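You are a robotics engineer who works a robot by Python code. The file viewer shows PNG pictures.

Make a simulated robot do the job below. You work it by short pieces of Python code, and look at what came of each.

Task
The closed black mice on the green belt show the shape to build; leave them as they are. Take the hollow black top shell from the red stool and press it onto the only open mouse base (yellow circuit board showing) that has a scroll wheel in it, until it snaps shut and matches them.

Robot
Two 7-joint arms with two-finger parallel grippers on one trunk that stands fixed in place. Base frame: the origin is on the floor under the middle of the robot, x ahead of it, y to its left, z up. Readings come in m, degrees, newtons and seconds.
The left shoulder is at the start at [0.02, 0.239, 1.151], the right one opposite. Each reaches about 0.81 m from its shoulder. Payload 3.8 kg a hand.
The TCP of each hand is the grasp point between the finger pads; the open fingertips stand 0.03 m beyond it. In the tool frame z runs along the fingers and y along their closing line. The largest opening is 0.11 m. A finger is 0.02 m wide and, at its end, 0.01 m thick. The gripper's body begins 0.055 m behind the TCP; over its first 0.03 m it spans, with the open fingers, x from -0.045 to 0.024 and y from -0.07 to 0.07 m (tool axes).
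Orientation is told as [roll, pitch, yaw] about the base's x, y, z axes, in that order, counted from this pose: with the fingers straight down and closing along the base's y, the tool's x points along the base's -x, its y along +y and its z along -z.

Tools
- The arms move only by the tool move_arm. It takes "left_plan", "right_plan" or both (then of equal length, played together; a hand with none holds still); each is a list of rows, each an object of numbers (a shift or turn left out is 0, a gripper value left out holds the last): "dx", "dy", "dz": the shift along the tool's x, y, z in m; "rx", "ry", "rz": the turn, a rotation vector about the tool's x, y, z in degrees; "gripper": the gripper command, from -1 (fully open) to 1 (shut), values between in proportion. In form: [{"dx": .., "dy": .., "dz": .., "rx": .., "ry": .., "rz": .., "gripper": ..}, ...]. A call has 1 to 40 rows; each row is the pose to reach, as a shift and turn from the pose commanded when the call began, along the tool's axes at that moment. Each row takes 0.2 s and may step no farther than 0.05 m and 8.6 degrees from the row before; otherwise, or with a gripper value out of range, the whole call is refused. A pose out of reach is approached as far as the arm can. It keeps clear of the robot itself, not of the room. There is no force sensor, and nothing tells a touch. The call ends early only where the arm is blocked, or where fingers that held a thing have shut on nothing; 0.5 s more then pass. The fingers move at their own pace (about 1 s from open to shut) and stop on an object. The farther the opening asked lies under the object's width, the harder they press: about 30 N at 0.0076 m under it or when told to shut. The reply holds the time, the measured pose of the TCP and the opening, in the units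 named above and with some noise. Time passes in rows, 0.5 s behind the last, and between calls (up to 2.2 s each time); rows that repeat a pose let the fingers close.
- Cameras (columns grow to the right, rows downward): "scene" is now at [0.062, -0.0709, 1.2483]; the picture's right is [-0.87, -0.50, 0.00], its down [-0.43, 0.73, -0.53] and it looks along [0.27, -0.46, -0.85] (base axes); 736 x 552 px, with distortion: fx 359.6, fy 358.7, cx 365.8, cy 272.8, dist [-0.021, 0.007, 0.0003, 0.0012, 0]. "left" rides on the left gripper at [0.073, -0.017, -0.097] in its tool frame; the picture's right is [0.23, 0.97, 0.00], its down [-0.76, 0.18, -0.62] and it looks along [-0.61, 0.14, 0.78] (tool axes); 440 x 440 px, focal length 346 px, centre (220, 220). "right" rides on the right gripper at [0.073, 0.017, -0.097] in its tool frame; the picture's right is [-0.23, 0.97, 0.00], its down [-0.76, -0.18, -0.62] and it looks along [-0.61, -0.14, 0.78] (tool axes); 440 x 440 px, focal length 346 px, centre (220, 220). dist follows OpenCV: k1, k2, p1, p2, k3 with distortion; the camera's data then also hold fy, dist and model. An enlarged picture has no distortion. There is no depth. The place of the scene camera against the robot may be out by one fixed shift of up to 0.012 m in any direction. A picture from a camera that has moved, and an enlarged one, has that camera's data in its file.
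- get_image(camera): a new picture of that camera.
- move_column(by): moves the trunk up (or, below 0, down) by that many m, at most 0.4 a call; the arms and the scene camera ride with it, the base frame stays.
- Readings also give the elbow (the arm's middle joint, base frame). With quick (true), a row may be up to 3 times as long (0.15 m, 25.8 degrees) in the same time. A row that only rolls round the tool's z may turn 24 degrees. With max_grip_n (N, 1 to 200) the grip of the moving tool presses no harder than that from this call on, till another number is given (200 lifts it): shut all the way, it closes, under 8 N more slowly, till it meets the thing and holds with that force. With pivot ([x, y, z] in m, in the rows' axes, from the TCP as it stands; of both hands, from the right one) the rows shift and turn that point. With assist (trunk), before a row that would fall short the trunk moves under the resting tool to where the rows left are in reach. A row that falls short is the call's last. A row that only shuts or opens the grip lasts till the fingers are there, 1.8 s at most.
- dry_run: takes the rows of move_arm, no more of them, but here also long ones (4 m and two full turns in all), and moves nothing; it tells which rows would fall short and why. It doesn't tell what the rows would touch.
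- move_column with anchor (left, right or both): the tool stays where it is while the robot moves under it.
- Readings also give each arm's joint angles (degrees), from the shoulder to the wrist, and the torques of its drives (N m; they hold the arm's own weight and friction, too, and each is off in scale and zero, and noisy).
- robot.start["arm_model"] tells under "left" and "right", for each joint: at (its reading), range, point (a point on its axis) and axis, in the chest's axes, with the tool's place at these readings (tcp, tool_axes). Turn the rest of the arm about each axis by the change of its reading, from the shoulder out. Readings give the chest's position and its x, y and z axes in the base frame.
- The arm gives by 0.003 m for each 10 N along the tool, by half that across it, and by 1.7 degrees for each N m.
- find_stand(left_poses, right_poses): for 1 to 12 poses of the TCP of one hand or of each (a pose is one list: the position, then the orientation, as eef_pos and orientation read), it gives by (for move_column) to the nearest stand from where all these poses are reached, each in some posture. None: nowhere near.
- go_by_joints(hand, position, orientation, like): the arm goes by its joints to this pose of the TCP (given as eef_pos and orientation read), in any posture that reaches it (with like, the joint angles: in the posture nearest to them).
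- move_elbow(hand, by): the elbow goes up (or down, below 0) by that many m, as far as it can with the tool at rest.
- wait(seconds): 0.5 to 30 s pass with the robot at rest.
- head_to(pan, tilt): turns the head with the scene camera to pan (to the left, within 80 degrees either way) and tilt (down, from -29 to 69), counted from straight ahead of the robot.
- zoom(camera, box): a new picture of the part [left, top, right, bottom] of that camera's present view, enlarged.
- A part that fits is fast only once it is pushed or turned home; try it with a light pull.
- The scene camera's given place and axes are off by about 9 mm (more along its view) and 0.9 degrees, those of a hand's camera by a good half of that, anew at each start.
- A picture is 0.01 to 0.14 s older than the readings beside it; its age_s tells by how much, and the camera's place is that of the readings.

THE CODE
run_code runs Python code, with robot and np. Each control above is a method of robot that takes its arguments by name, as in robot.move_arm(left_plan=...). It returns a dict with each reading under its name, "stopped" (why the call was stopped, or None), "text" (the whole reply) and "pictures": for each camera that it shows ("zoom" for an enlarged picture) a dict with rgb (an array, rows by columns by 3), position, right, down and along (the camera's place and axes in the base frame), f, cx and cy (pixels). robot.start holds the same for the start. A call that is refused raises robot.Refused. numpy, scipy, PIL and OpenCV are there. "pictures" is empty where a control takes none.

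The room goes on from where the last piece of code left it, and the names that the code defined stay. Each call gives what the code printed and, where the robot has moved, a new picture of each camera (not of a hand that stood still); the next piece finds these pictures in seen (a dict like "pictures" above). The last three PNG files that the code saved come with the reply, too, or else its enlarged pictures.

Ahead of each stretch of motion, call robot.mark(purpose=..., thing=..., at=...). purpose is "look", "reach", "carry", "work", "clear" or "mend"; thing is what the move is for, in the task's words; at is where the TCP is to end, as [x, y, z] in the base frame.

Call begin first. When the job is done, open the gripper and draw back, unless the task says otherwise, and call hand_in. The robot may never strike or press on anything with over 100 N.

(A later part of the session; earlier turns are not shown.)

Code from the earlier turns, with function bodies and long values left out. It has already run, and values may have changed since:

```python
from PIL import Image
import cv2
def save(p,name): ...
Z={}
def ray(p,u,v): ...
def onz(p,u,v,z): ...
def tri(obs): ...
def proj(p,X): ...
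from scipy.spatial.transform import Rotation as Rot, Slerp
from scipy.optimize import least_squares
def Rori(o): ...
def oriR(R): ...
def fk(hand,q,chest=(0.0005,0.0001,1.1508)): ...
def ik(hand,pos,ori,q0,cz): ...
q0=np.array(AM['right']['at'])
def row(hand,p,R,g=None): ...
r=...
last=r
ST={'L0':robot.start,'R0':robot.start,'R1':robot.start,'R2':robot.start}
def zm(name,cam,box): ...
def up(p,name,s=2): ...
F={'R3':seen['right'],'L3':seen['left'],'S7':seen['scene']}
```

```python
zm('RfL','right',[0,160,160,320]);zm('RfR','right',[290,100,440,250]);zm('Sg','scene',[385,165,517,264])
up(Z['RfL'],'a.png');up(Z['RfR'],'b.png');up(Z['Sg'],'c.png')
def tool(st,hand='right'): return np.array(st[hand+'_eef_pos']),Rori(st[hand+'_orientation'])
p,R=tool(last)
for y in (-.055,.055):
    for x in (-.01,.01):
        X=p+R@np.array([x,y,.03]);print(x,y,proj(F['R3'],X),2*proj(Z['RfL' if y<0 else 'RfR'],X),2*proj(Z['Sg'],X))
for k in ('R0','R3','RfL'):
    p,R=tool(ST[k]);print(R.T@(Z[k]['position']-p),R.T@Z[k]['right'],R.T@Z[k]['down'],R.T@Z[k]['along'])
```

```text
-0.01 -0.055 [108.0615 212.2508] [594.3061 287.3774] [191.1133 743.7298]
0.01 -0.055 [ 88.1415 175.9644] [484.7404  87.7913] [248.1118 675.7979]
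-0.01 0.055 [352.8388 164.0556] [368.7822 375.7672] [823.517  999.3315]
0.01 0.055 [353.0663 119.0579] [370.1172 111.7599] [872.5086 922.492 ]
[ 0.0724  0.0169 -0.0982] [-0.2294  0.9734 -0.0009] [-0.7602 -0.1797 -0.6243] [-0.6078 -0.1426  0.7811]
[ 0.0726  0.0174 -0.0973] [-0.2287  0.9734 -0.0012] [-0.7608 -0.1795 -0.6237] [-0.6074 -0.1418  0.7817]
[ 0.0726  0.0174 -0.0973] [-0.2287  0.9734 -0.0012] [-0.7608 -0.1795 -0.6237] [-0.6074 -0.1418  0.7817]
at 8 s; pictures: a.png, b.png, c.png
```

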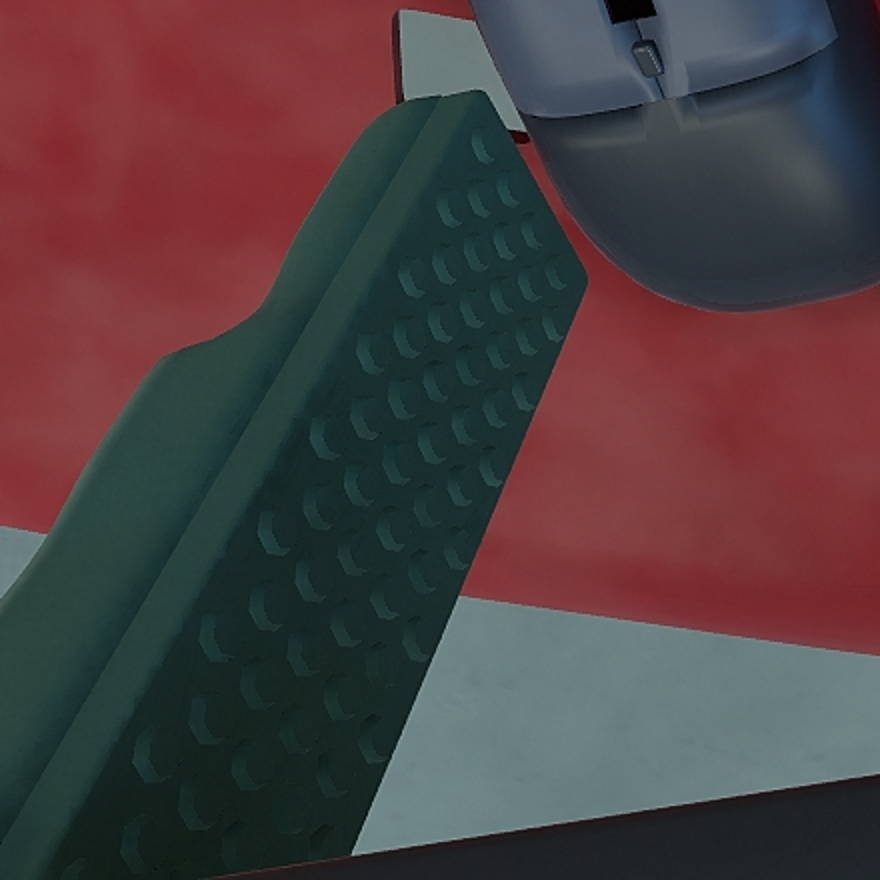

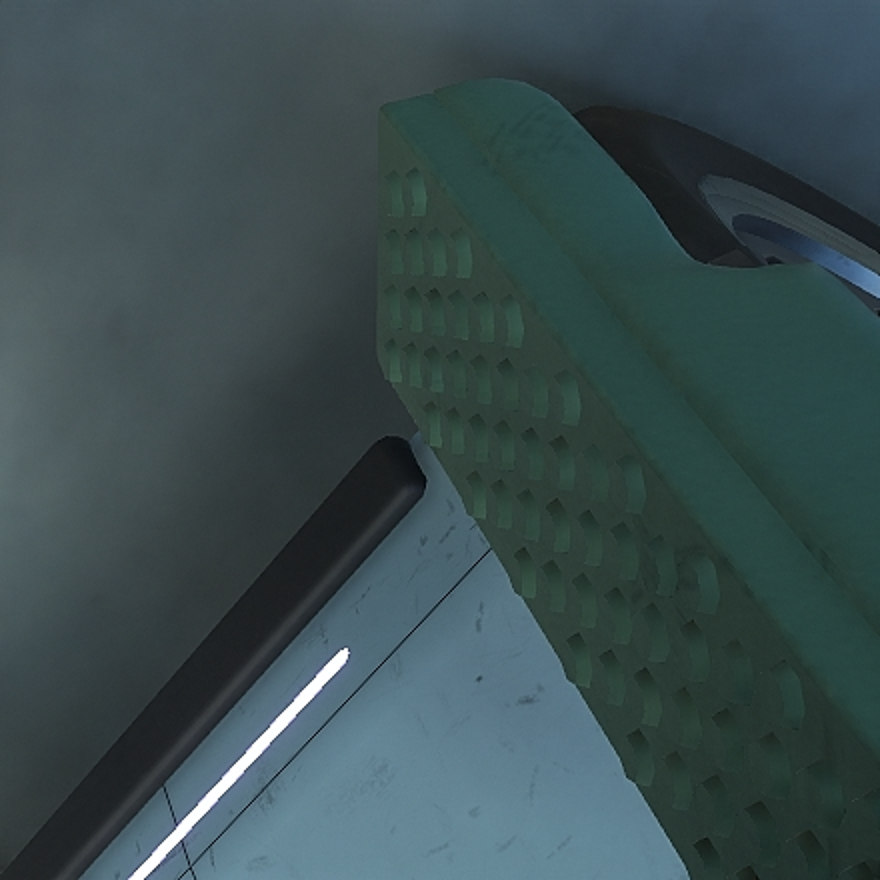

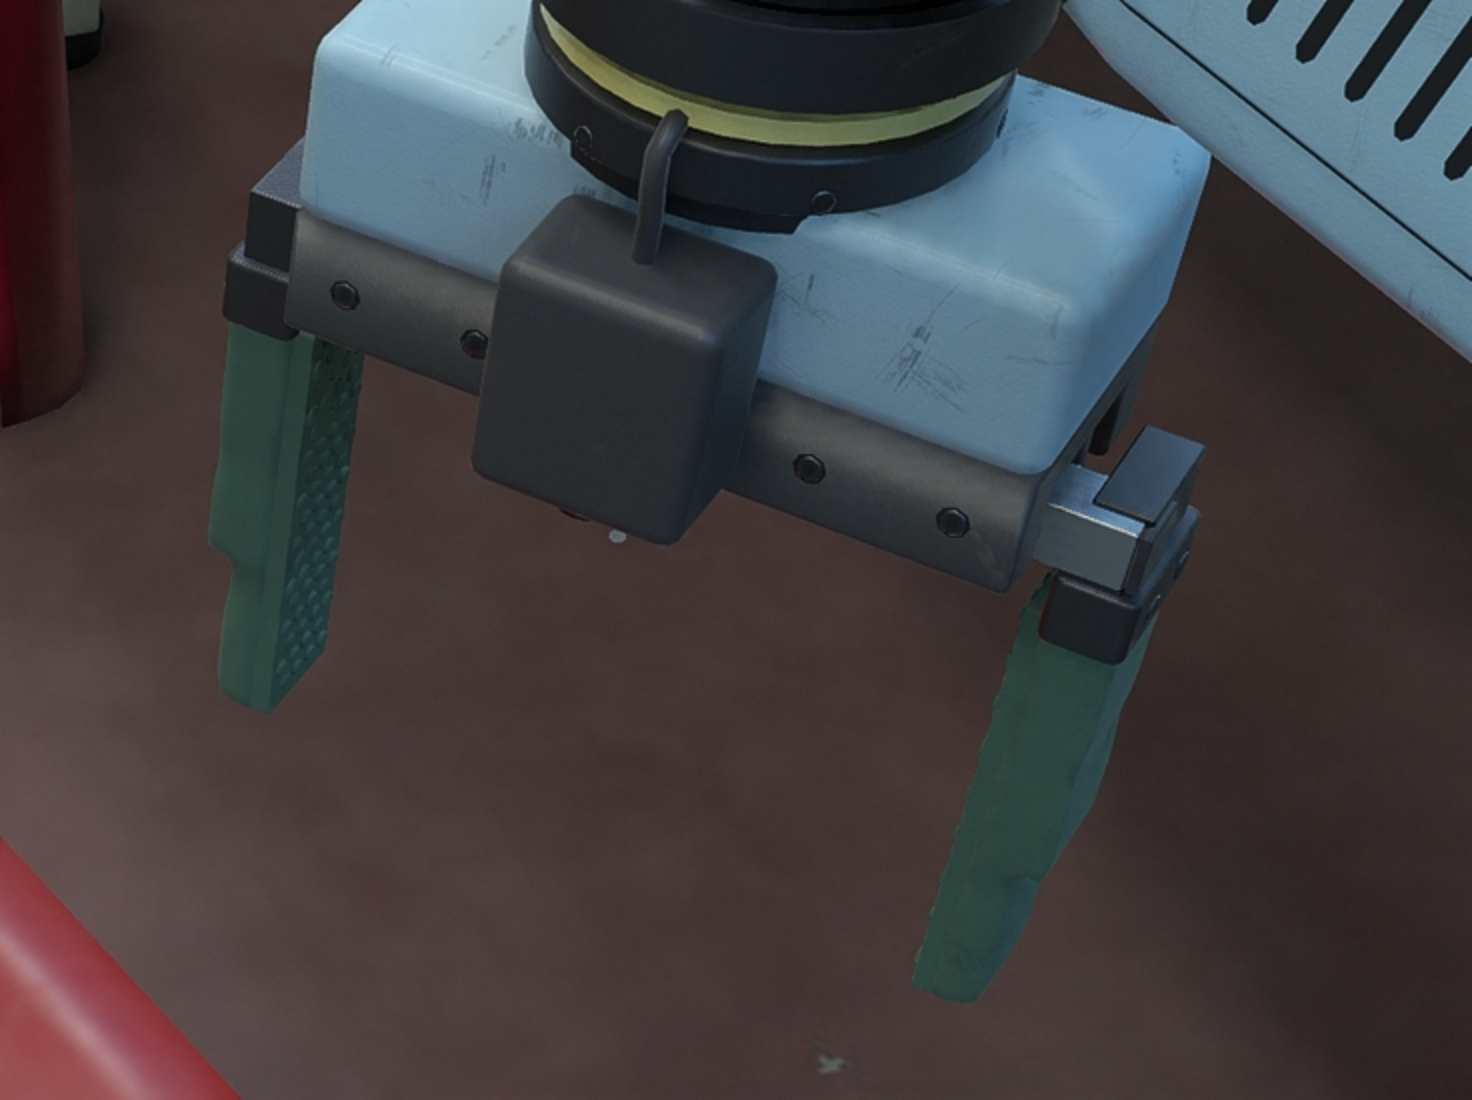

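```python
class BA:
    def __init__(s): s.P={}; s.obs=[]
    def add(s,n,v,sig=None):
        v=np.atleast_1d(np.array(v,float)); s.P[n]=dict(v=v.copy(),v0=v.copy(),sig=None if sig is None else np.broadcast_to(np.array(sig,float),v.shape))
    def cam(s,V,view):
        p=Z[view];c=V['cam_'+p['cam']]
        Rc=np.array([p['right'],p['down'],p['along']]).T
        U,_,Wt=np.linalg.svd(Rc);Rc=U@Wt
        o=p['position']+Rc@c[:3];Rc=Rc@Rot.from_rotvec(c[3:]).as_matrix()
        k='v_'+VK.get(view,view)
        if k in V: o=o+V[k][:3];Rc=Rot.from_rotvec(V[k][3:]).as_matrix()@Rc
        return dict(position=o,right=Rc[:,0],down=Rc[:,1],along=Rc[:,2],f=p['f'],fy=p.get('fy',p['f']),cx=p['cx'],cy=p['cy'],rgb=p['rgb'])
    def V(s): return {n:d['v'] for n,d in s.P.items()}
    def solve(s,show=True):
        for view,_,_,_,_ in s.obs:
            k='v_'+VK.get(view,view)
            if k not in s.P: s.add(k,np.zeros(6),[.0003]*3+[np.radians(.05)]*3)
        names=list(s.P);idx=np.cumsum([0]+[len(s.P[n]['v']) for n in names])
        def un(x): return {n:x[idx[i]:idx[i+1]] for i,n in enumerate(names)}
        def f(x):
            V=un(x);C={};r=[]
            for view,name,fn,uv,sg in s.obs:
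                if view not in C:C[view]=s.cam(V,view)
                r.append((proj(C[view],fn(V))-uv)/sg if uv is not None else fn(V,C[view])/sg)
            for n in names:
                if s.P[n]['sig'] is not None:r.append((V[n]-s.P[n]['v0'])/s.P[n]['sig'])
            return np.concatenate(r)
        sol=least_squares(f,np.concatenate([s.P[n]['v'] for n in names]),x_scale=1e-3,loss='soft_l1',f_scale=2.,max_nfev=40)
        V=un(sol.x);s.sd=un(np.sqrt(np.diag(np.linalg.pinv(sol.jac.T@sol.jac))))
        for n in names:s.P[n]['v']=V[n].copy()
        print('cost',sol.cost,len(sol.fun),len(sol.x))
        if show:
            out={}
            for view,name,fn,uv,sg in s.obs:
                out.setdefault(view,[]).append(name+str((proj(s.cam(V,view),fn(V))-uv).round(1) if uv is not None else round(float(np.sqrt(np.mean(fn(V,s.cam(V,view))**2))),5)))
            for v in out:print(v,' '.join(out[v]))
        return V
VK={'R1':'R0','RfL':'R3','RfR':'R3','R3f':'R3','Sg':'S7','S3':'S2','S4':'S2'}
Z['R3f']=dict(F['R3'],cam='right');ST['R3f']=last
ba=BA();d=np.radians
ba.add('cam_scene',np.zeros(6),[.006,.006,.009,d(.6),d(.6),d(.6)])
for c in('left','right'):ba.add('cam_'+c,np.zeros(6),[.003,.003,.004,d(.35),d(.35),d(.35)])
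ba.add('shell0',[.55,-.173,.455,0,0,d(-50)],[1,1,1,d(.3),d(.3),10])
shp={'slotF':[.036,.004,.02],'slotR':[.012,.004,.027],'seam':[0,.027,.02],'seamC':[0,0,.028],'dpi':[.006,0,.029]}
for n,v in shp.items(): ba.add('s_'+n,v,{'seamC':[1e-6,1e-6,1e-6],'dpi':[1,1e-6,1]}.get(n,[1,1,1]))
def T(v,x): return Rot.from_euler('xyz',v[3:]).apply(x)+v[:3]
def sp(pose,n,pre='s_'):
    sg=-1 if n.endswith('-') else 1;b=n.rstrip('+-')
    return lambda V:T(V[pose],V[pre+b]*[1,sg,1])
def addobs(view,pose,D,sc,sg=1.,pre='s_'):
    for n,uv in D.items(): ba.obs.append((view,n,sp(pose,n,pre),np.array(uv)/sc,sg))
addobs('R3','shell0',{'slotF-':(339,242),'slotF+':(292,251),'slotR-':(407,432),'slotR+':(351,443),'seamC':(417,538),'seam-':(641,459),'dpi':(393,485)},2)
addobs('L3','shell0',{'seam-':(237,241),'seam+':(487,632),'seamC':(355,460),'slotF-':(158,532),'slotF+':(186,574),'slotR-':(266,470),'slotR+':(299,521),'dpi':(313,480)},2)
addobs('S7','shell0',{'seam-':(462,268),'slotF+':(438,171),'slotF-':(451,178),'slotR+':(403,196),'slotR-':(420,205),'dpi':(402,208),'seamC':(393,220)},1,1.5)
addobs('L0','shell0',{'dpi':(173,162),'seam-':(147,71),'seam+':(232,226)},1,1.5)
addobs('R0','shell0',{'dpi':(212,270),'seam-':(177,208)},1,1.5)
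addobs('S3','shell0',{'dpi':(396,224),'seam-':(443,278)},1,1.5)
ba.add('tip',[.0097,.055,.0297],[.0005,.0004,.0005]);ba.add('screw',[.024,.025,-.065],[.003,.01,.01]);ba.add('screwo',[.046],[.02])
def tp(view,fn):
    p,R=tool(ST[view]);return lambda V:p+R@fn(V)
for view,sgn,uv,sg in [('RfL',(1,-1,1),(483,88),1.5),('RfL',(-1,-1,1),(590,281),1.5),('RfR',(1,1,1),(380,104),1.5),('RfR',(-1,1,1),(377,366),1.5),('Sg',(-1,-1,1),(271,717),2),('Sg',(1,-1,1),(325,653),2),('Sg',(-1,1,1),(912,985),2)]:
    ba.obs.append((view,'tip',tp(view,lambda V,s=sgn:V['tip']*s),np.array(uv)/2,sg))
for view,sgn,uv,sg in [('R3f',(1,-1,1),(53,353.5),1),('R3f',(1,1,1),(336,315),1),('Sg',(-1,-1,1),(237,171.5),1),('Sg',(-1,1,1),(404,233.5),1)]:
    ba.obs.append((view,'screw',tp(view,lambda V,s=sgn:V['screw']*s),np.array(uv),sg))
for sgn,uv in [(-1,(172,147.5)),(1,(476,260.5))]:
    ba.obs.append(('Sg','screwo',tp('Sg',lambda V,s=sgn:np.array([-V['screw'][0],s*V['screwo'][0],V['screw'][2]])),np.array(uv),1))
# base features (base frame: X to the nose, Y to its left = world -y)
ba.add('base',[.25,-.652,.765,0,0,d(175)],[1,1,1,d(.1),d(.1),10])
ba.add('b_boss',[-.037,.013,0],[1e-6,1,1e-6]);ba.add('b_boxF',[-.033,.007,.005],[1,1,1]);ba.add('b_boxR',[-.042,.007,.005],[1,1,1])
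addobs('R1','base',{'boss+':(65,178),'boss-':(195,130),'boxF+':(77,141),'boxF-':(145,113),'boxR-':(173,162),'boxR+':(105,187)},1,1.5,'b_')
addobs('S2','base',{'boss+':(456,148),'boss-':(384,176),'boxR+':(431,144),'boxR-':(395,159),'boxF-':(420,180),'boxF+':(456,165)},1,1.5,'b_')
V=ba.solve()
for n in V:
    if not n.startswith('v_'):print(n,V[n],ba.sd[n])
print(np.degrees(V['shell0'][3:]),np.degrees(V['base'][3:]))
```

```text
cost 15.111745877151375 205 97
R3 slotF-[ 0.6 -0.4] slotF+[0.3 0.5] slotR-[-0.3 -0.3] slotR+[-0.3  0.2] seamC[-0.5 -0.1] seam-[-0.5  0.1] dpi[0.6 0.1]
L3 seam-[-0.5  0.4] seam+[ 0.2 -0.1] seamC[-0.3 -0.9] slotF-[-0.1  0.4] slotF+[-0.2 -0.6] slotR-[0.3 0.5] slotR+[ 0.5 -0. ] dpi[0.4 0.2]
S7 seam-[0.1 0.9] slotF+[-0.2 -0.4] slotF-[ 1.5 -0.2] slotR+[-0.3  0. ] slotR-[ 0.7 -0. ] dpi[ 0.7 -0.2] seamC[-1.7 -0.5]
L0 dpi[-1.1  0.9] seam-[-0.4 -0.4] seam+[ 0.8 -0.3]
R0 dpi[0.1 0.9] seam-[-0.2 -0.7]
S3 dpi[-0.6  1. ] seam-[ 0.2 -0.2]
RfL tip[-0.2 -0.7] tip[0.7 0.2]
RfR tip[-0.5  0.5] tip[ 0.1 -0.8]
Sg tip[-2.1 -0.6] tip[-0.7 -1.8] tip[-1.1 -1.4] screw[0.5 0.7] screw[0.1 0.1] screwo[-0.2  0.5] screwo[ 0.1 -0.4]
R3f screw[-0.1  0.3] screw[ 0.2 -0. ]
R1 boss+[0.5 0.6] boss-[ 0.1 -0.5] boxF+[ 0.  -0.8] boxF-[0.  1.2] boxR-[-0.7 -0.4] boxR+[ 0.  -0.1]
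S2 boss+[ 0.2 -0. ] boss-[0.5 0.1] boxR+[ 0.1 -0.1] boxR-[-1.2 -0.6] boxF-[-0.5  0.2] boxF+[0.9 0.4]
cam_scene [-0.0047  0.0015  0.0056 -0.0048 -0.0094 -0.0123] [0.0017 0.0027 0.0029 0.0035 0.0028 0.0031]
cam_left [ 0.004  -0.0004  0.0043 -0.0013  0.0041 -0.0069] [0.0023 0.0018 0.0028 0.003  0.0041 0.0048]
cam_right [ 0.0003 -0.0005 -0.     -0.008  -0.0027  0.0019] [0.0004 0.0005 0.0009 0.0017 0.0015 0.0017]
shell0 [ 0.5589 -0.1709  0.4456  0.0016  0.     -0.8793] [0.0004 0.0007 0.0011 0.0049 0.0052 0.0058]
s_slotF [0.0342 0.003  0.0181] [0.0003 0.0001 0.0005]
s_slotR [0.0126 0.0036 0.0253] [0.0002 0.0001 0.0004]
s_seam [0.0003 0.0276 0.0205] [0.0003 0.0002 0.0005]
s_seamC [0.    0.    0.028] [0. 0. 0.]
s_dpi [0.007  0.     0.0271] [0.0003 0.     0.0005]
tip [0.0098 0.0553 0.0296] [0.0001 0.0003 0.0005]
screw [ 0.0235  0.025  -0.0637] [0.0006 0.0002 0.0008]
screwo [0.0455] [0.0003]
base [ 0.2605 -0.6634  0.752  -0.     -0.      3.2004] [0.0009 0.0018 0.0031 0.0017 0.0017 0.0083]
b_boss [-0.037   0.0141 -0.    ] [0.     0.0002 0.    ]
b_boxF [-0.0322  0.0073  0.0011] [0.0002 0.0002 0.0004]
b_boxR [-0.0403  0.0073  0.001 ] [0.0002 0.0002 0.0004]
[  0.0933   0.     -50.3786] [ -0.001   -0.     183.3712]
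at 8 s; pictures: none, as the robot has not moved
```

```python
C={k:ba.cam(V,k) for k in Z}
print(tri([(C['L3'],695/2,768/2),(C['S7'],231,213)]))
print(tri([(C['L3'],540/2,768/2),(C['S7'],291,188),(C['R3'],65/2,422/2)]))
print(tri([(C['L3'],678/2,607/2),(C['S7'],261,258)]))
def ortho(c,pose,z,half=(.065,.045),res=.0002,grid=True):
    xs=np.arange(-half[0],half[0],res);ys=np.arange(half[1],-half[1],-res)
    X,Y=np.meshgrid(xs,ys);P=T(pose,np.stack([X,Y,np.full_like(X,z)],-1).reshape(-1,3))
    uv=(proj(c,P)-0.5).reshape(*X.shape,2).astype(np.float32)
    im=cv2.remap(c['rgb'],uv[...,0],uv[...,1],cv2.INTER_CUBIC)
    im=(255*(im/255.)**.6).astype(np.uint8)
    if grid:
        g=im.copy()
        for k in range(-10,11):
            u=int(round((k*.01+half[0])/res));v=int(round((half[1]-k*.01)/res));col=(255,255,0) if k==0 else (255,255,255)
            cv2.line(g,(u,0),(u,g.shape[0]),col,1);cv2.line(g,(0,v),(g.shape[1],v),col,1)
        im=cv2.addWeighted(g,.35,im,.65,0)
    return im
zs=0.450-V['shell0'][2]
ims=[ortho(C[k],V['shell0'],zs) for k in('R3','L3','S7','R0')]
save(np.vstack([np.hstack(ims[:2]),np.hstack(ims[2:])]),'a.png')
```

```text
(array([ 0.6013, -0.1259,  0.4445]), [3.02076444112308e-05, 3.020764441124606e-05])
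(array([ 0.6054, -0.1484,  0.4465]), [0.0006450124916842924, 0.000618956050648596, 0.00023021188654425033])
(array([ 0.5779, -0.1306,  0.4456]), [0.0001210900198560013, 0.00012109001985611508])
at 8 s; pictures: a.png
```

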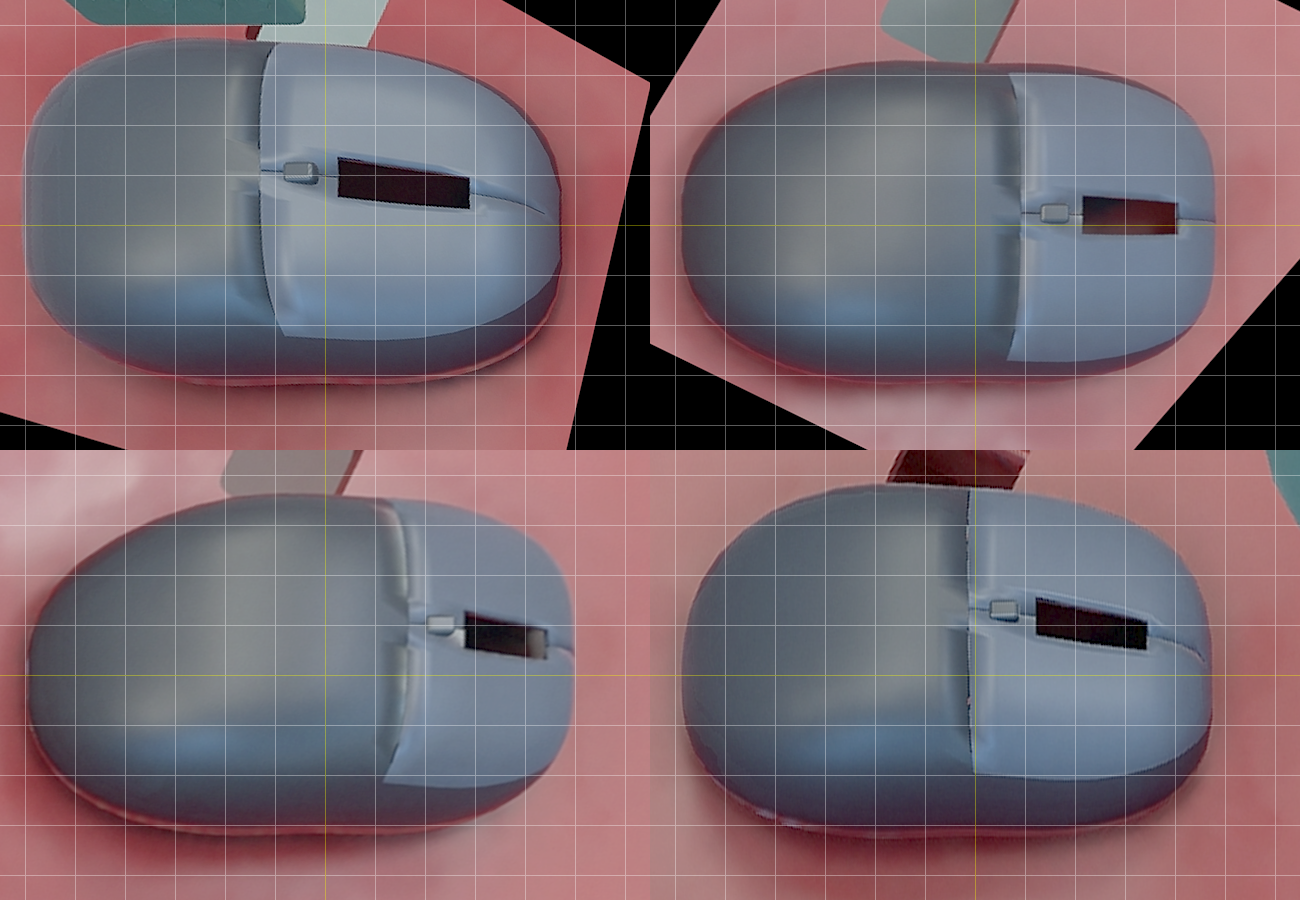

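```python
zs=0.4455-V['shell0'][2]
ims=[ortho(C[k],V['shell0'],zs) for k in('R3','L3','S7','R0')]
save(np.vstack([np.hstack(ims[:2]),np.hstack(ims[2:])]),'a.png')
cmd={'right':(np.array([0.52,-0.285,0.63]),Rori([0,0,130])),'left':(np.array([0.4835,-0.0550,0.8255]),Rori([0,0,0]))}
G=T(V['shell0'],np.array([-.004,0,0]));print(G)
yaw=np.degrees(V['shell0'][5])+180
P=[[0.551,-0.19,0.545],[G[0],G[1],0.51],[G[0],G[1],0.478]]
print(robot.dry_run(right_plan=[row('right',p,Rori([0,0,yaw])) for p in P])['text'])
print(robot.dry_run(left_plan=[row('left',[0.47,0.06,0.84],Rori([0,0,0]))]*3,right_plan=[row('right',p,Rori([0,0,yaw])) for p in P])['text'])
q=np.array(last['right_joint angles'])
for p in P:
    q,e=ik('right',np.array(p),[0,0,yaw],q,0.92);print(q.round(0),fk('right',q,(0,0,.92))[2][3:6])
```

```text
[ 0.5564 -0.1679  0.4456]
every row is in reach
every row is in reach
[  52.   17.  -48.   61.   45.  -93. -101.] [[ 0.279  -0.3142  0.741 ]
 [ 0.3735 -0.2867  0.7249]
 [ 0.551  -0.19    0.735 ]]
[  52.   12.  -50.   52.   43.  -87. -102.] [[ 0.2837 -0.2847  0.7378]
 [ 0.3765 -0.2599  0.7111]
 [ 0.5564 -0.1678  0.7   ]]
[  51.   10.  -51.   44.   43.  -81. -105.] [[ 0.2833 -0.2703  0.7343]
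 [ 0.3743 -0.2509  0.6985]
 [ 0.5564 -0.1678  0.668 ]]
at 8 s; pictures: scene, a.png
```

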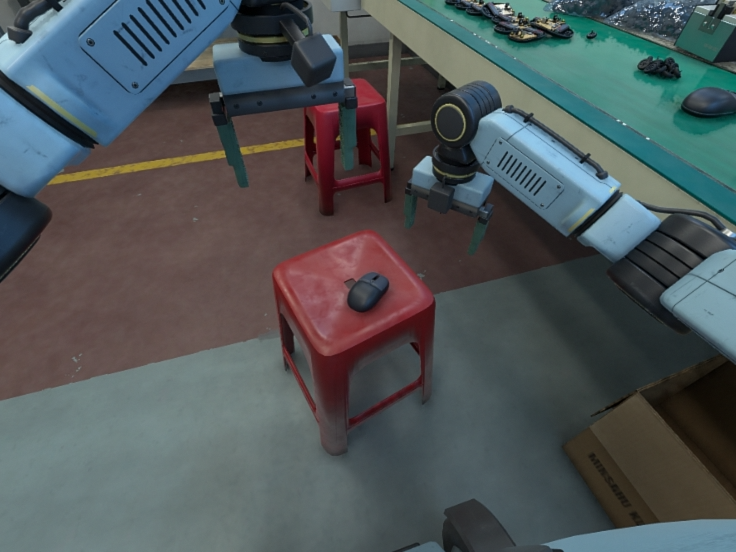

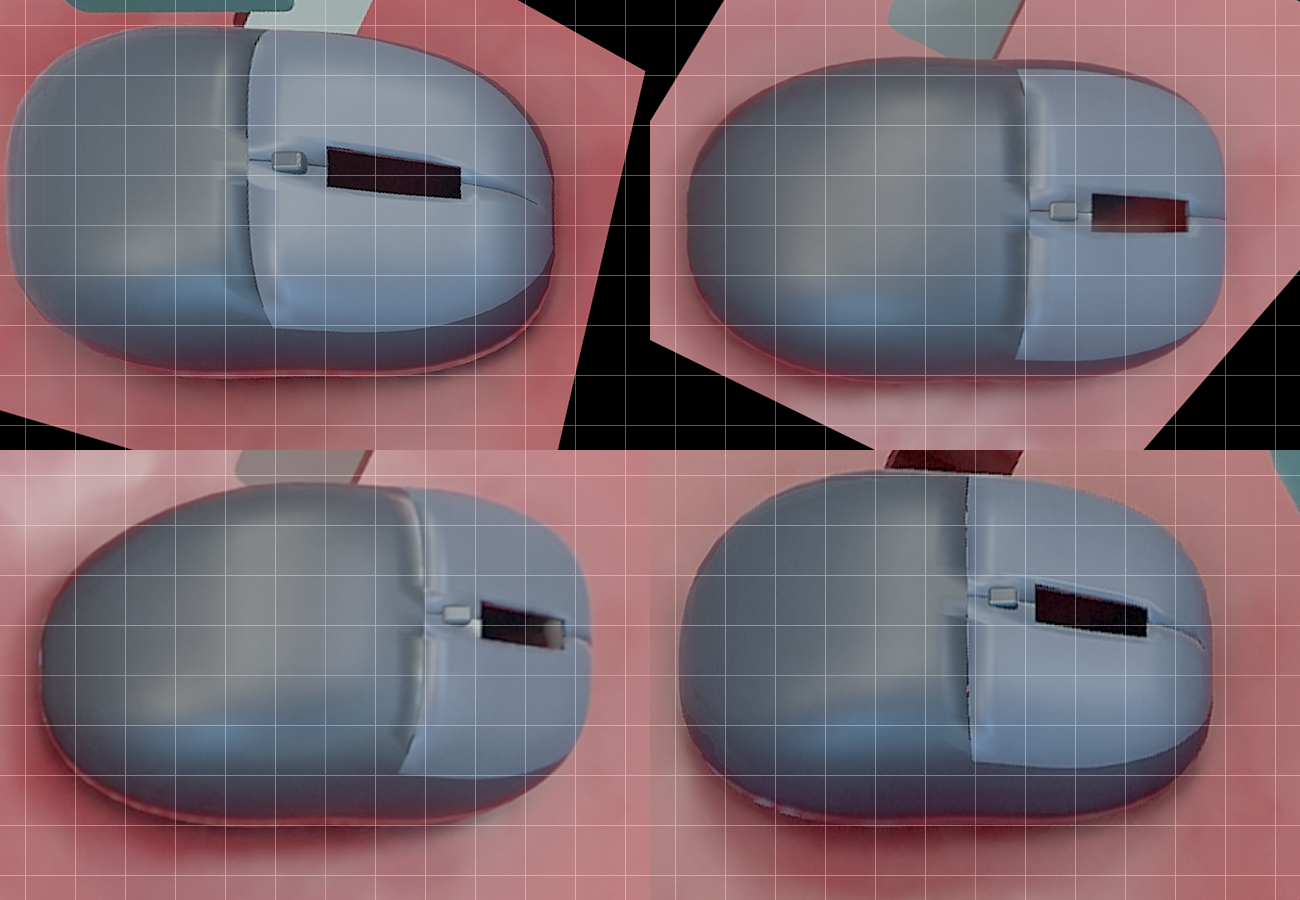

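```python
def path(hand,pts,ori,n,g0=None,g1=None,ease=True):
    """Bezier curve from the commanded pose through control points pts"""
    p0,Ra=cmd[hand];Rb=Rori(ori) if np.ndim(ori)==1 else ori
    sl=Slerp([0,1],Rot.from_matrix([Ra,Rb]));rows=[];poses=[]
    for i in range(1,n+1):
        t=i/n
        if ease:t=.5*t+.5*(3*t*t-2*t**3)
        Q=[np.array(p0)]+[np.array(p,float) for p in pts]
        while len(Q)>1:Q=[a+(b-a)*t for a,b in zip(Q[:-1],Q[1:])]
        R=sl(min(t,1)).as_matrix();poses.append((Q[0],R))
        rows.append(row(hand,Q[0],R,None if g1 is None else g0+(g1-g0)*t))
    return rows,poses[-1]
def go(rows,end,**k):
    global last
    last=robot.move_arm(right_plan=rows,**k);cmd['right']=end
    print({n:last[n] for n in last if n.startswith('right') or n in('stopped','clock','chest position')})
    if last['stopped'] or 'short' in last['text']:print(last['text'])
    return last
gv=lambda w:1-2*w/.11
robot.mark(purpose='reach',thing='top shell on the red stool',at=[float(G[0]),float(G[1]),0.478])
rows,end=path('right',[[0.55,-0.19,0.57],[G[0],G[1],0.522]],[0,0,yaw],8,-1,gv(.09))
go(rows,end)
zm('R4','right',[100,20,320,240]);zm('S8','scene',[296,222,436,327])
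up(Z['R4'],'a.png');save(Z['S8'],'b.png')
```

```text
{'stopped': None, 'clock': 9.8, 'right_eef_pos': [0.5561, -0.1673, 0.522], 'right_orientation': [0.1, -0.1, 129.8], 'right_opening': 0.0899, 'right_joint angles': [52.3, 12.8, -49.7, 53.8, 43.8, -88.7, -101.9], 'right_joint torques': [17.16, -1.08, 3.57, 3.45, -0.07, 0.03, -0.22], 'right_elbow': [0.2835, -0.2866, 0.7406], "right joints allow a turn about the tool's z of": [310.0, -70.0], 'chest position': [0.0004, -0.0001, 0.9204]}
at 10 s; pictures: scene, right, a.png, b.png
```

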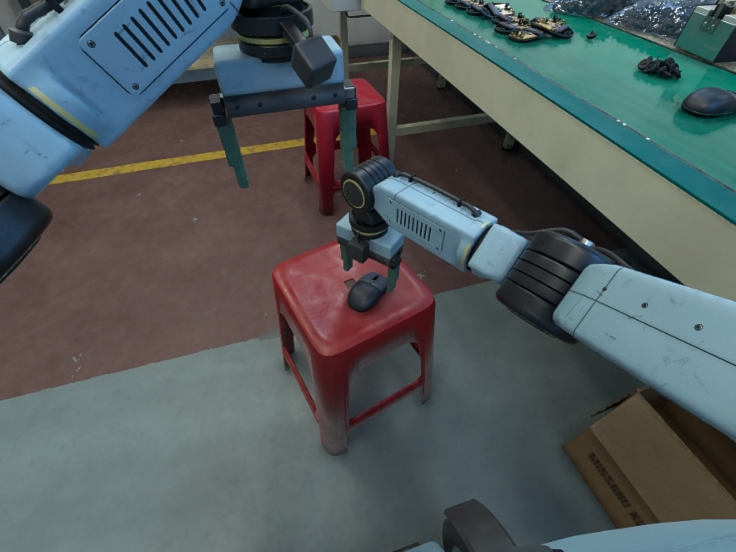

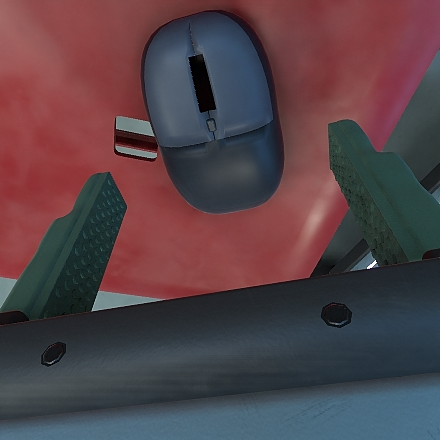

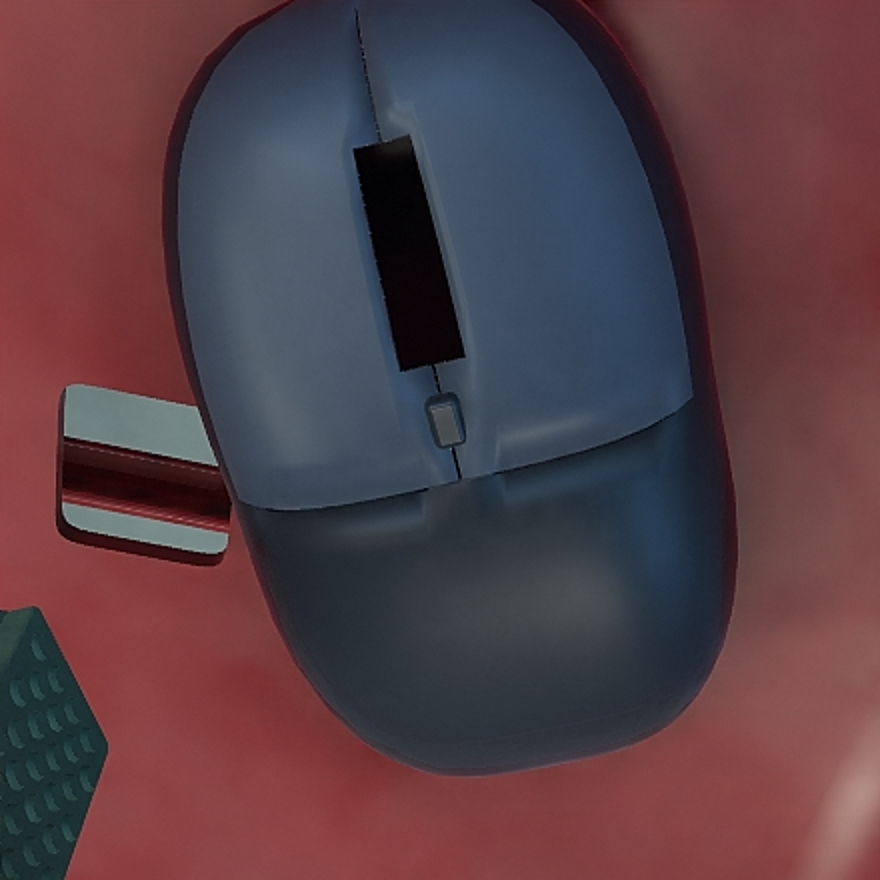

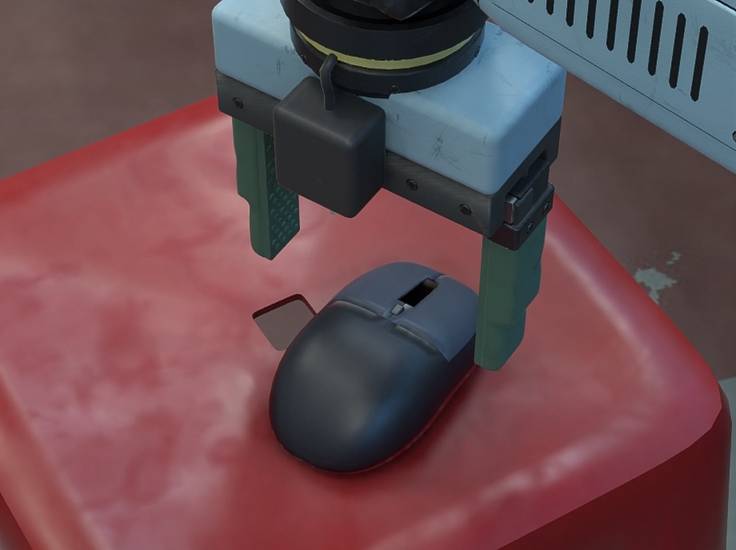

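```python
addobs('R4','shell0',{'slotF-':(410,134),'slotF+':(353,148),'slotR-':(465,357),'slotR+':(399,372),'seamC':(460,481),'seam-':(693,398),'dpi':(446,424)},2)
VK['S8']='S7'
ba.obs.append(('S8','screw',tp('S8',lambda V:V['screw']*[-1,1,1]),np.array([412.5,185]),1))
for sgn,uv in [(-1,(238,103)),(1,(466.5,210))]:
    ba.obs.append(('S8','screwo',tp('S8',lambda V,s=sgn:np.array([-V['screw'][0],s*V['screwo'][0],V['screw'][2]])),np.array(uv),1))
ba.add('stoolz',[.4455],[1])
def hole(n,xy,L):
    ba.add(n,xy,[1,1])
    for view,uv in L: ba.obs.append((view,n,lambda V,n=n:np.r_[V[n],V['stoolz']],np.array(uv),1.5))
hole('h1',[.601,-.126],[('L3',(347.5,384)),('S7',(231,213)),('R4',(27.5,269))])
hole('h2',[.605,-.148],[('L3',(270,384)),('S7',(291,188)),('R3',(32.5,211)),('R4',(29.5,190.5))])
hole('h3',[.578,-.13],[('L3',(339,303.5)),('S7',(261,258)),('R4',(112.5,284.5))])
V=ba.solve()
for n in V:
    if not n.startswith('v_'):print(n,V[n],ba.sd[n])
print(np.degrees(V['shell0'][3:]),np.degrees(V['base'][3:]))
zm('R4b','right',[105,0,325,220]);VK['R4b']='R4'
save(np.hstack([ortho(ba.cam(V,'R4b'),V['shell0'],z) for z in (0.0,0.004)]),'a.png')
```

```text
cost 27.213964143708417 258 110
R3 slotF-[ 0.3 -1. ] slotF+[-0.2  0.1] slotR-[-0.1 -0.6] slotR+[-0.5  0.1] seamC[-0.3  0.3] seam-[-0.5  0.3] dpi[0.8 1.1] h2[-0.5 -1. ]
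L3 seam-[-0.3  0.3] seam+[0.4 0. ] seamC[-0.3 -0.8] slotF-[-0.4  0.3] slotF+[-0.3 -0.3] slotR-[0.  0.3] slotR+[0.5 0.3] dpi[0.6 0.3] h1[ 0.3 -0.4] h2[ 0.2 -0.9] h3[-0.4 -0.3]
S7 seam-[0.1 0.8] slotF+[-0.1 -0. ] slotF-[1.9 0.2] slotR+[-0.2  0.2] slotR-[1.1 0.3] dpi[ 0.6 -0.1] seamC[-1.5 -0.5] h1[ 0.3 -0. ] h2[-1.5 -0.5] h3[1.8 0.3]
L0 dpi[-1.  1.] seam-[-0.4 -0.5] seam+[ 0.9 -0. ]
R0 dpi[1.1 1.1] seam-[ 0.  -0.3]
S3 dpi[-0.3  1. ] seam-[ 0.6 -0.3]
RfL tip[-0.1  0.2] tip[0.8 0.8]
RfR tip[-0.9 -0.2] tip[ 0.4 -1.5]
Sg tip[-1.5 -0.4] tip[-0.2 -1.4] tip[-1.9 -1.7] screw[0.1 0.6] screw[0.9 0.4] screwo[-0.2  0.6] screwo[ 0.6 -0.1]
R3f screw[0.2 0.3] screw[-0.  -0.1]
R1 boss+[0.5 0.7] boss-[ 0.1 -0.6] boxF+[ 0.  -0.8] boxF-[-0.1  1.1] boxR-[-0.7 -0.5] boxR+[ 0.1 -0. ]
S2 boss+[0.3 0.1] boss-[ 0.3 -0.1] boxR+[ 0.1 -0. ] boxR-[-1.3 -0.7] boxF-[-0.7  0. ] boxF+[0.9 0.4]
R4 slotF-[-0.1  0.4] slotF+[0.6 0.7] slotR-[-0.2  0.2] slotR+[0.9 0.2] seamC[ 0.1 -0.4] seam-[-0.2 -0.2] dpi[-0.3 -1.2] h1[-0.4 -0.1] h2[ 0.7 -0. ] h3[-1.6  1.7]
S8 screw[-0.3 -0.6] screwo[-0.6  0.2] screwo[-0.8 -0.8]
cam_scene [-0.0032  0.0023  0.0024 -0.0037 -0.0124 -0.013 ] [0.0014 0.0023 0.0011 0.0031 0.002  0.002 ]
cam_left [ 0.0046 -0.0002  0.0043 -0.0007  0.0061 -0.0105] [0.0021 0.0017 0.0021 0.0028 0.0037 0.004 ]
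cam_right [ 0.0011  0.      0.     -0.0061 -0.0055  0.0035] [0.0003 0.0004 0.0007 0.0014 0.0012 0.0016]
shell0 [ 0.5596 -0.1704  0.4445  0.0012  0.     -0.8755] [0.0003 0.0004 0.0008 0.0047 0.0052 0.0044]
s_slotF [0.0345 0.003  0.0178] [0.0002 0.0001 0.0005]
s_slotR [0.0128 0.0037 0.0251] [0.0002 0.0001 0.0004]
s_seam [0.0003 0.0277 0.0205] [0.0002 0.0002 0.0004]
s_seamC [0.    0.    0.028] [0. 0. 0.]
s_dpi [ 0.0069 -0.      0.0272] [0.0002 0.     0.0004]
tip [0.0098 0.0554 0.0296] [0.0001 0.0002 0.0005]
screw [ 0.0226  0.0253 -0.0634] [0.0005 0.0002 0.0007]
screwo [0.046] [0.0002]
base [ 0.2596 -0.6614  0.7546 -0.     -0.      3.1988] [0.0008 0.0014 0.002  0.0017 0.0017 0.0083]
b_boss [-0.037  0.014 -0.   ] [0.     0.0002 0.    ]
b_boxF [-0.0322  0.0073  0.0011] [0.0002 0.0002 0.0004]
b_boxR [-0.0403  0.0073  0.001 ] [0.0002 0.0002 0.0004]
stoolz [0.4446] [0.0009]
h1 [ 0.6012 -0.1248] [0.0005 0.0005]
h2 [ 0.6066 -0.1475] [0.0004 0.0005]
h3 [ 0.5782 -0.1301] [0.0005 0.0005]
[  0.0664   0.     -50.1609] [ -0.0004  -0.     183.2776]
at 10 s; pictures: a.png
```

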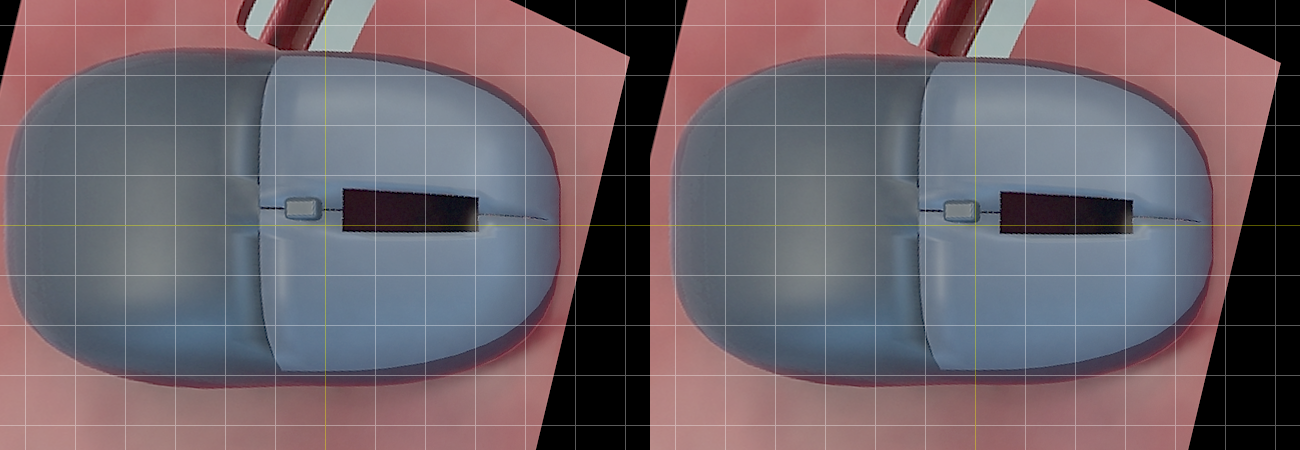

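```python
G=T(V['shell0'],np.array([-.005,0,0]));yaw=np.degrees(V['shell0'][5])+180;print(G,yaw)
robot.mark(purpose='reach',thing='top shell on the red stool',at=[float(G[0]),float(G[1]),0.4775])
rows,end=path('right',[[G[0],G[1],0.4775]],[0,0,yaw],5,gv(.09),gv(.076))
rows+=[dict(rows[-1],gripper=1.0)]
go(rows,end,max_grip_n=22)
zm('R5','right',[70,20,370,320]);zm('S9','scene',[306,247,426,337])
up(Z['R5'],'a.png');save(Z['S9'],'b.png')
```

```text
[ 0.5564 -0.1666  0.4445] 129.83911309265957
{'stopped': None, 'clock': 11.9, 'right_eef_pos': [0.5568, -0.1658, 0.4786], 'right_orientation': [-0.1, 0.1, 130.0], 'right_opening': 0.0635, 'right_joint angles': [51.5, 9.4, -50.6, 44.1, 42.5, -81.3, -105.2], 'right_joint torques': [16.69, -1.44, 2.69, 2.93, -0.09, -0.02, -0.19], 'right_elbow': [0.2829, -0.2694, 0.7357], "right joints allow a turn about the tool's z of": [300.0, -70.0], 'chest position': [0.0003, -0.0001, 0.9204]}
at 12 s; pictures: scene, right, a.png, b.png
```

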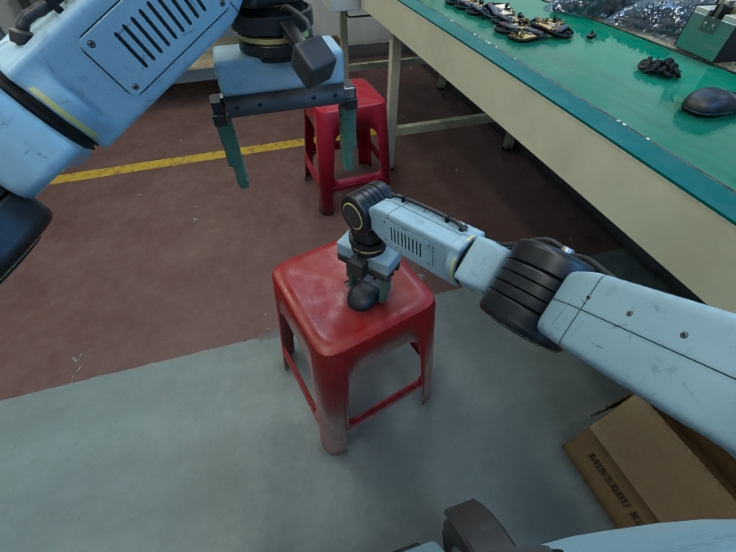

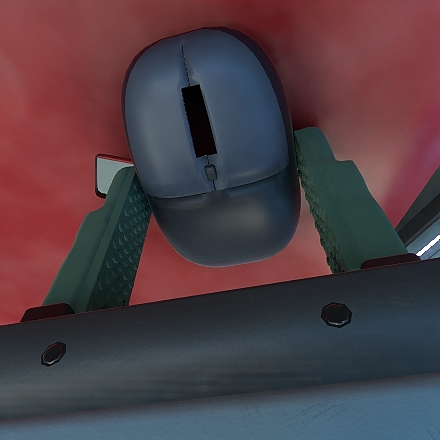

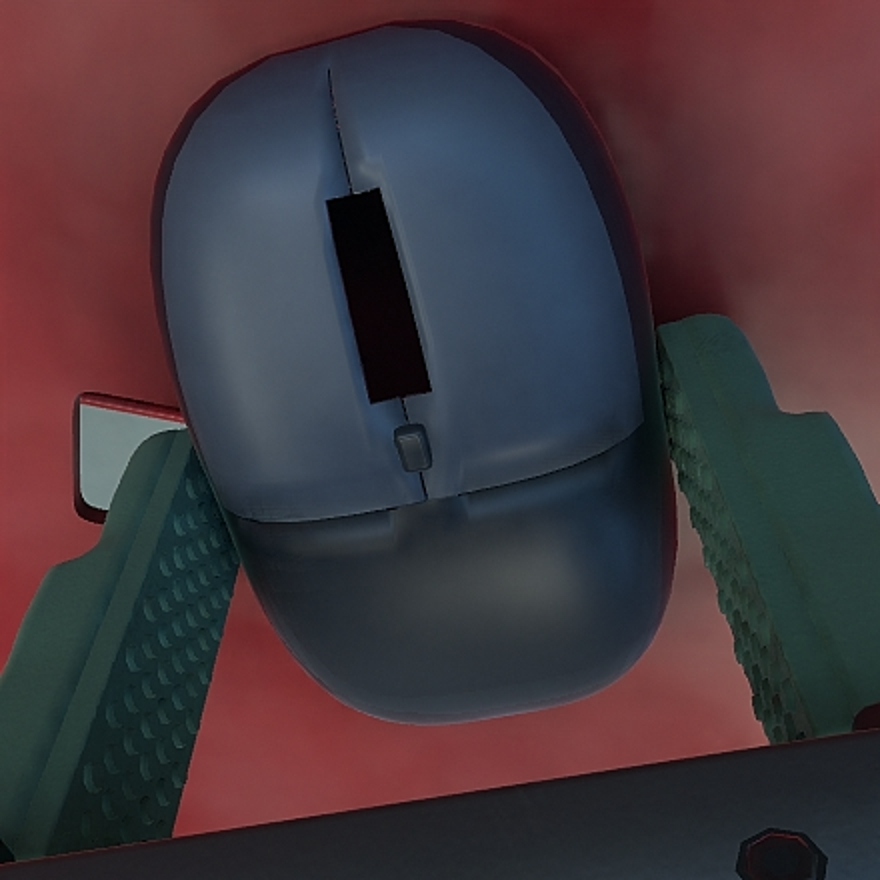

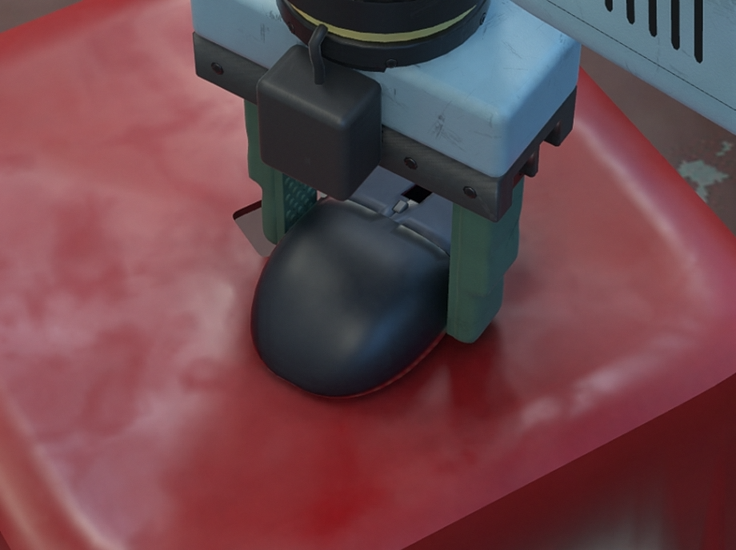

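```python
rows,end=path('right',[[G[0],G[1],0.56],[0.52,-0.28,0.60],[0.44,-0.34,0.645]],[0,0,70],12)
# keep the turn out of the first centimetres of the lift
p0,Ra=cmd['right'];ys=np.r_[0,0.5,3,8,14.5,22,29.5,37,44.5,51.5,57,59.84]
for rw,a in zip(rows,ys): rw['rx']=rw['ry']=0.;rw['rz']=float(a)
print([(round(r_['dx'],3),round(r_['dy'],3),round(r_['dz'],3)) for r_ in rows], row('right',*end))
t=robot.dry_run(right_plan=rows)['text'];print(t)
if 'every row' in t:
    robot.mark(purpose='carry',thing='top shell to the open mouse base with the scroll wheel',at=[0.44,-0.34,0.875])
    go(rows,end)
    if last['stopped'] is None and last['right_opening']>0.055:
        last=robot.move_column(by=0.23);print(last['text'])
        cmd['right']=(end[0]+[0,0,.23],end[1])
```

```text
[(0.0, 0.001, -0.012), (0.003, 0.004, -0.028), (0.007, 0.012, -0.045), (0.013, 0.024, -0.063), (0.022, 0.041, -0.081), (0.031, 0.063, -0.098), (0.041, 0.088, -0.113), (0.049, 0.114, -0.128), (0.054, 0.14, -0.14), (0.058, 0.165, -0.151), (0.059, 0.185, -0.161), (0.059, 0.2, -0.168)] {'dx': 0.058624372974759524, 'dy': 0.20048058590184178, 'dz': -0.16750000000000004, 'rx': 0.0, 'ry': 0.0, 'rz': 59.839113092659595}
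every row is in reach
{'stopped': None, 'clock': 14.8, 'right_eef_pos': [0.4394, -0.3387, 0.6458], 'right_orientation': [0.2, -0.1, 69.9], 'right_opening': 0.0635, 'right_joint angles': [42.9, 51.9, -40.3, 101.0, 64.9, -103.4, -36.0], 'right_joint torques': [12.19, 4.69, 6.14, 1.53, -0.15, 0.09, -0.27], 'right_elbow': [0.1816, -0.4806, 0.7763], "right joints allow a turn about the tool's z of": [210.0, -140.0], 'chest position': [-0.0, -0.0011, 0.9193]}
clock: 18.2
left_eef_pos: [0.4849, -0.0538, 1.0538]
left_orientation: [0.0, 0.0, 0.0]
left_opening: 0.1099
left_joint angles: [83.3, -6.2, -58.7, 64.2, 68.4, -115.1, 63.6]
left_joint torques: [19.29, -1.32, 5.41, 1.99, -0.07, 0.02, -0.02]
left_elbow: [0.3375, 0.1802, 1.1281]
right_eef_pos: [0.4401, -0.3387, 0.8735]
right_orientation: [-0.1, 0.0, 70.0]
right_opening: 0.0635
right_joint angles: [43.2, 52.1, -40.9, 101.1, 65.0, -103.0, -36.0]
right_joint torques: [12.6, 5.47, 6.31, 1.52, 0.05, -0.09, -0.19]
right_elbow: [0.1815, -0.4774, 1.0109]
trunk travel left (down, up): [-0.247, 0.323]
chest position: [0.0007, -0.0007, 1.1505]
chest axes: [[1.0, 0.0, 0.0], [0.0, 1.0, 0.0], [0.0, 0.0, 1.0]]
head pan, tilt: [-18.0, 48.1]
at 18 s; pictures: scene, right, left
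```

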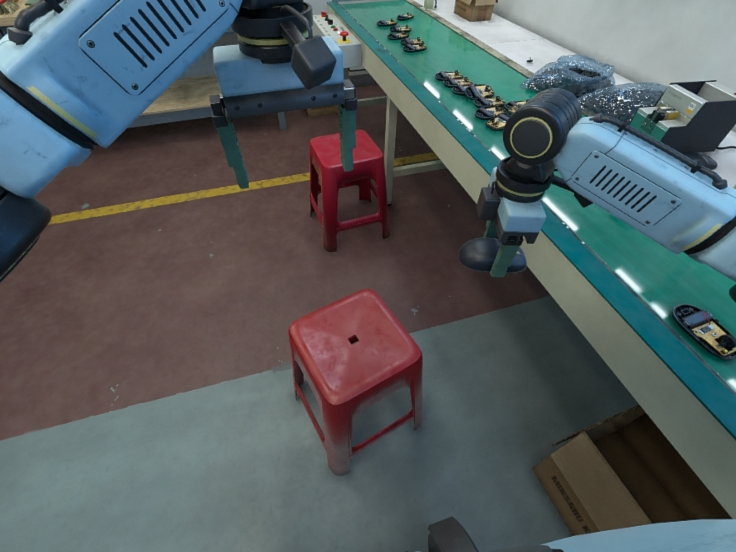

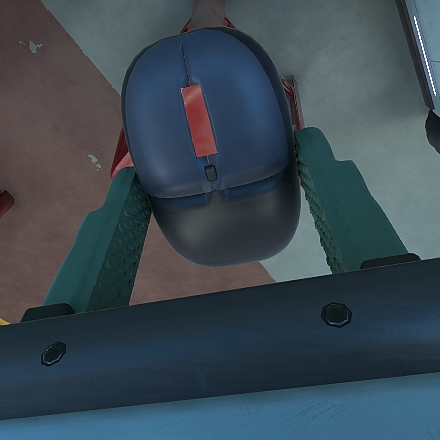

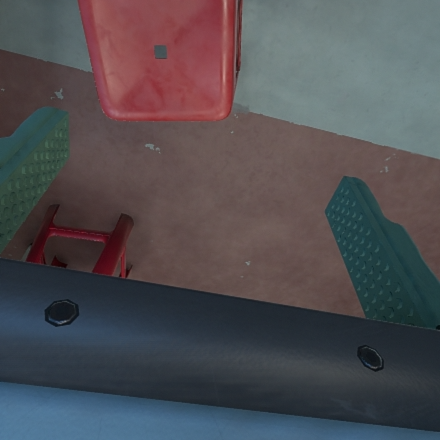

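```python
zm('S10','scene',[436,200,556,290]);zm('R6','right',[70,20,370,320])
robot.mark(purpose='look',thing='open mouse base with the scroll wheel',at=[0.44,-0.34,0.875])
last=robot.head_to(pan=-55,tilt=42)
zm('tmp','scene',[0,0,736,552]);c=ba.cam(V,'tmp');u,v=proj(c,V['base'][:3]+[-.005,0,.005]);print(u,v,c['f'])
u,v=int(u),int(v)
zm('S11','scene',[u-60,v-45,u+60,v+45])
up(Z['S10'],'a.png');up(Z['S11'],'b.png');up(Z['R6'],'c.png')
```

```text
459.3944143603969 270.84017716134457 351.2
at 20 s; pictures: scene, a.png, b.png, c.png
```

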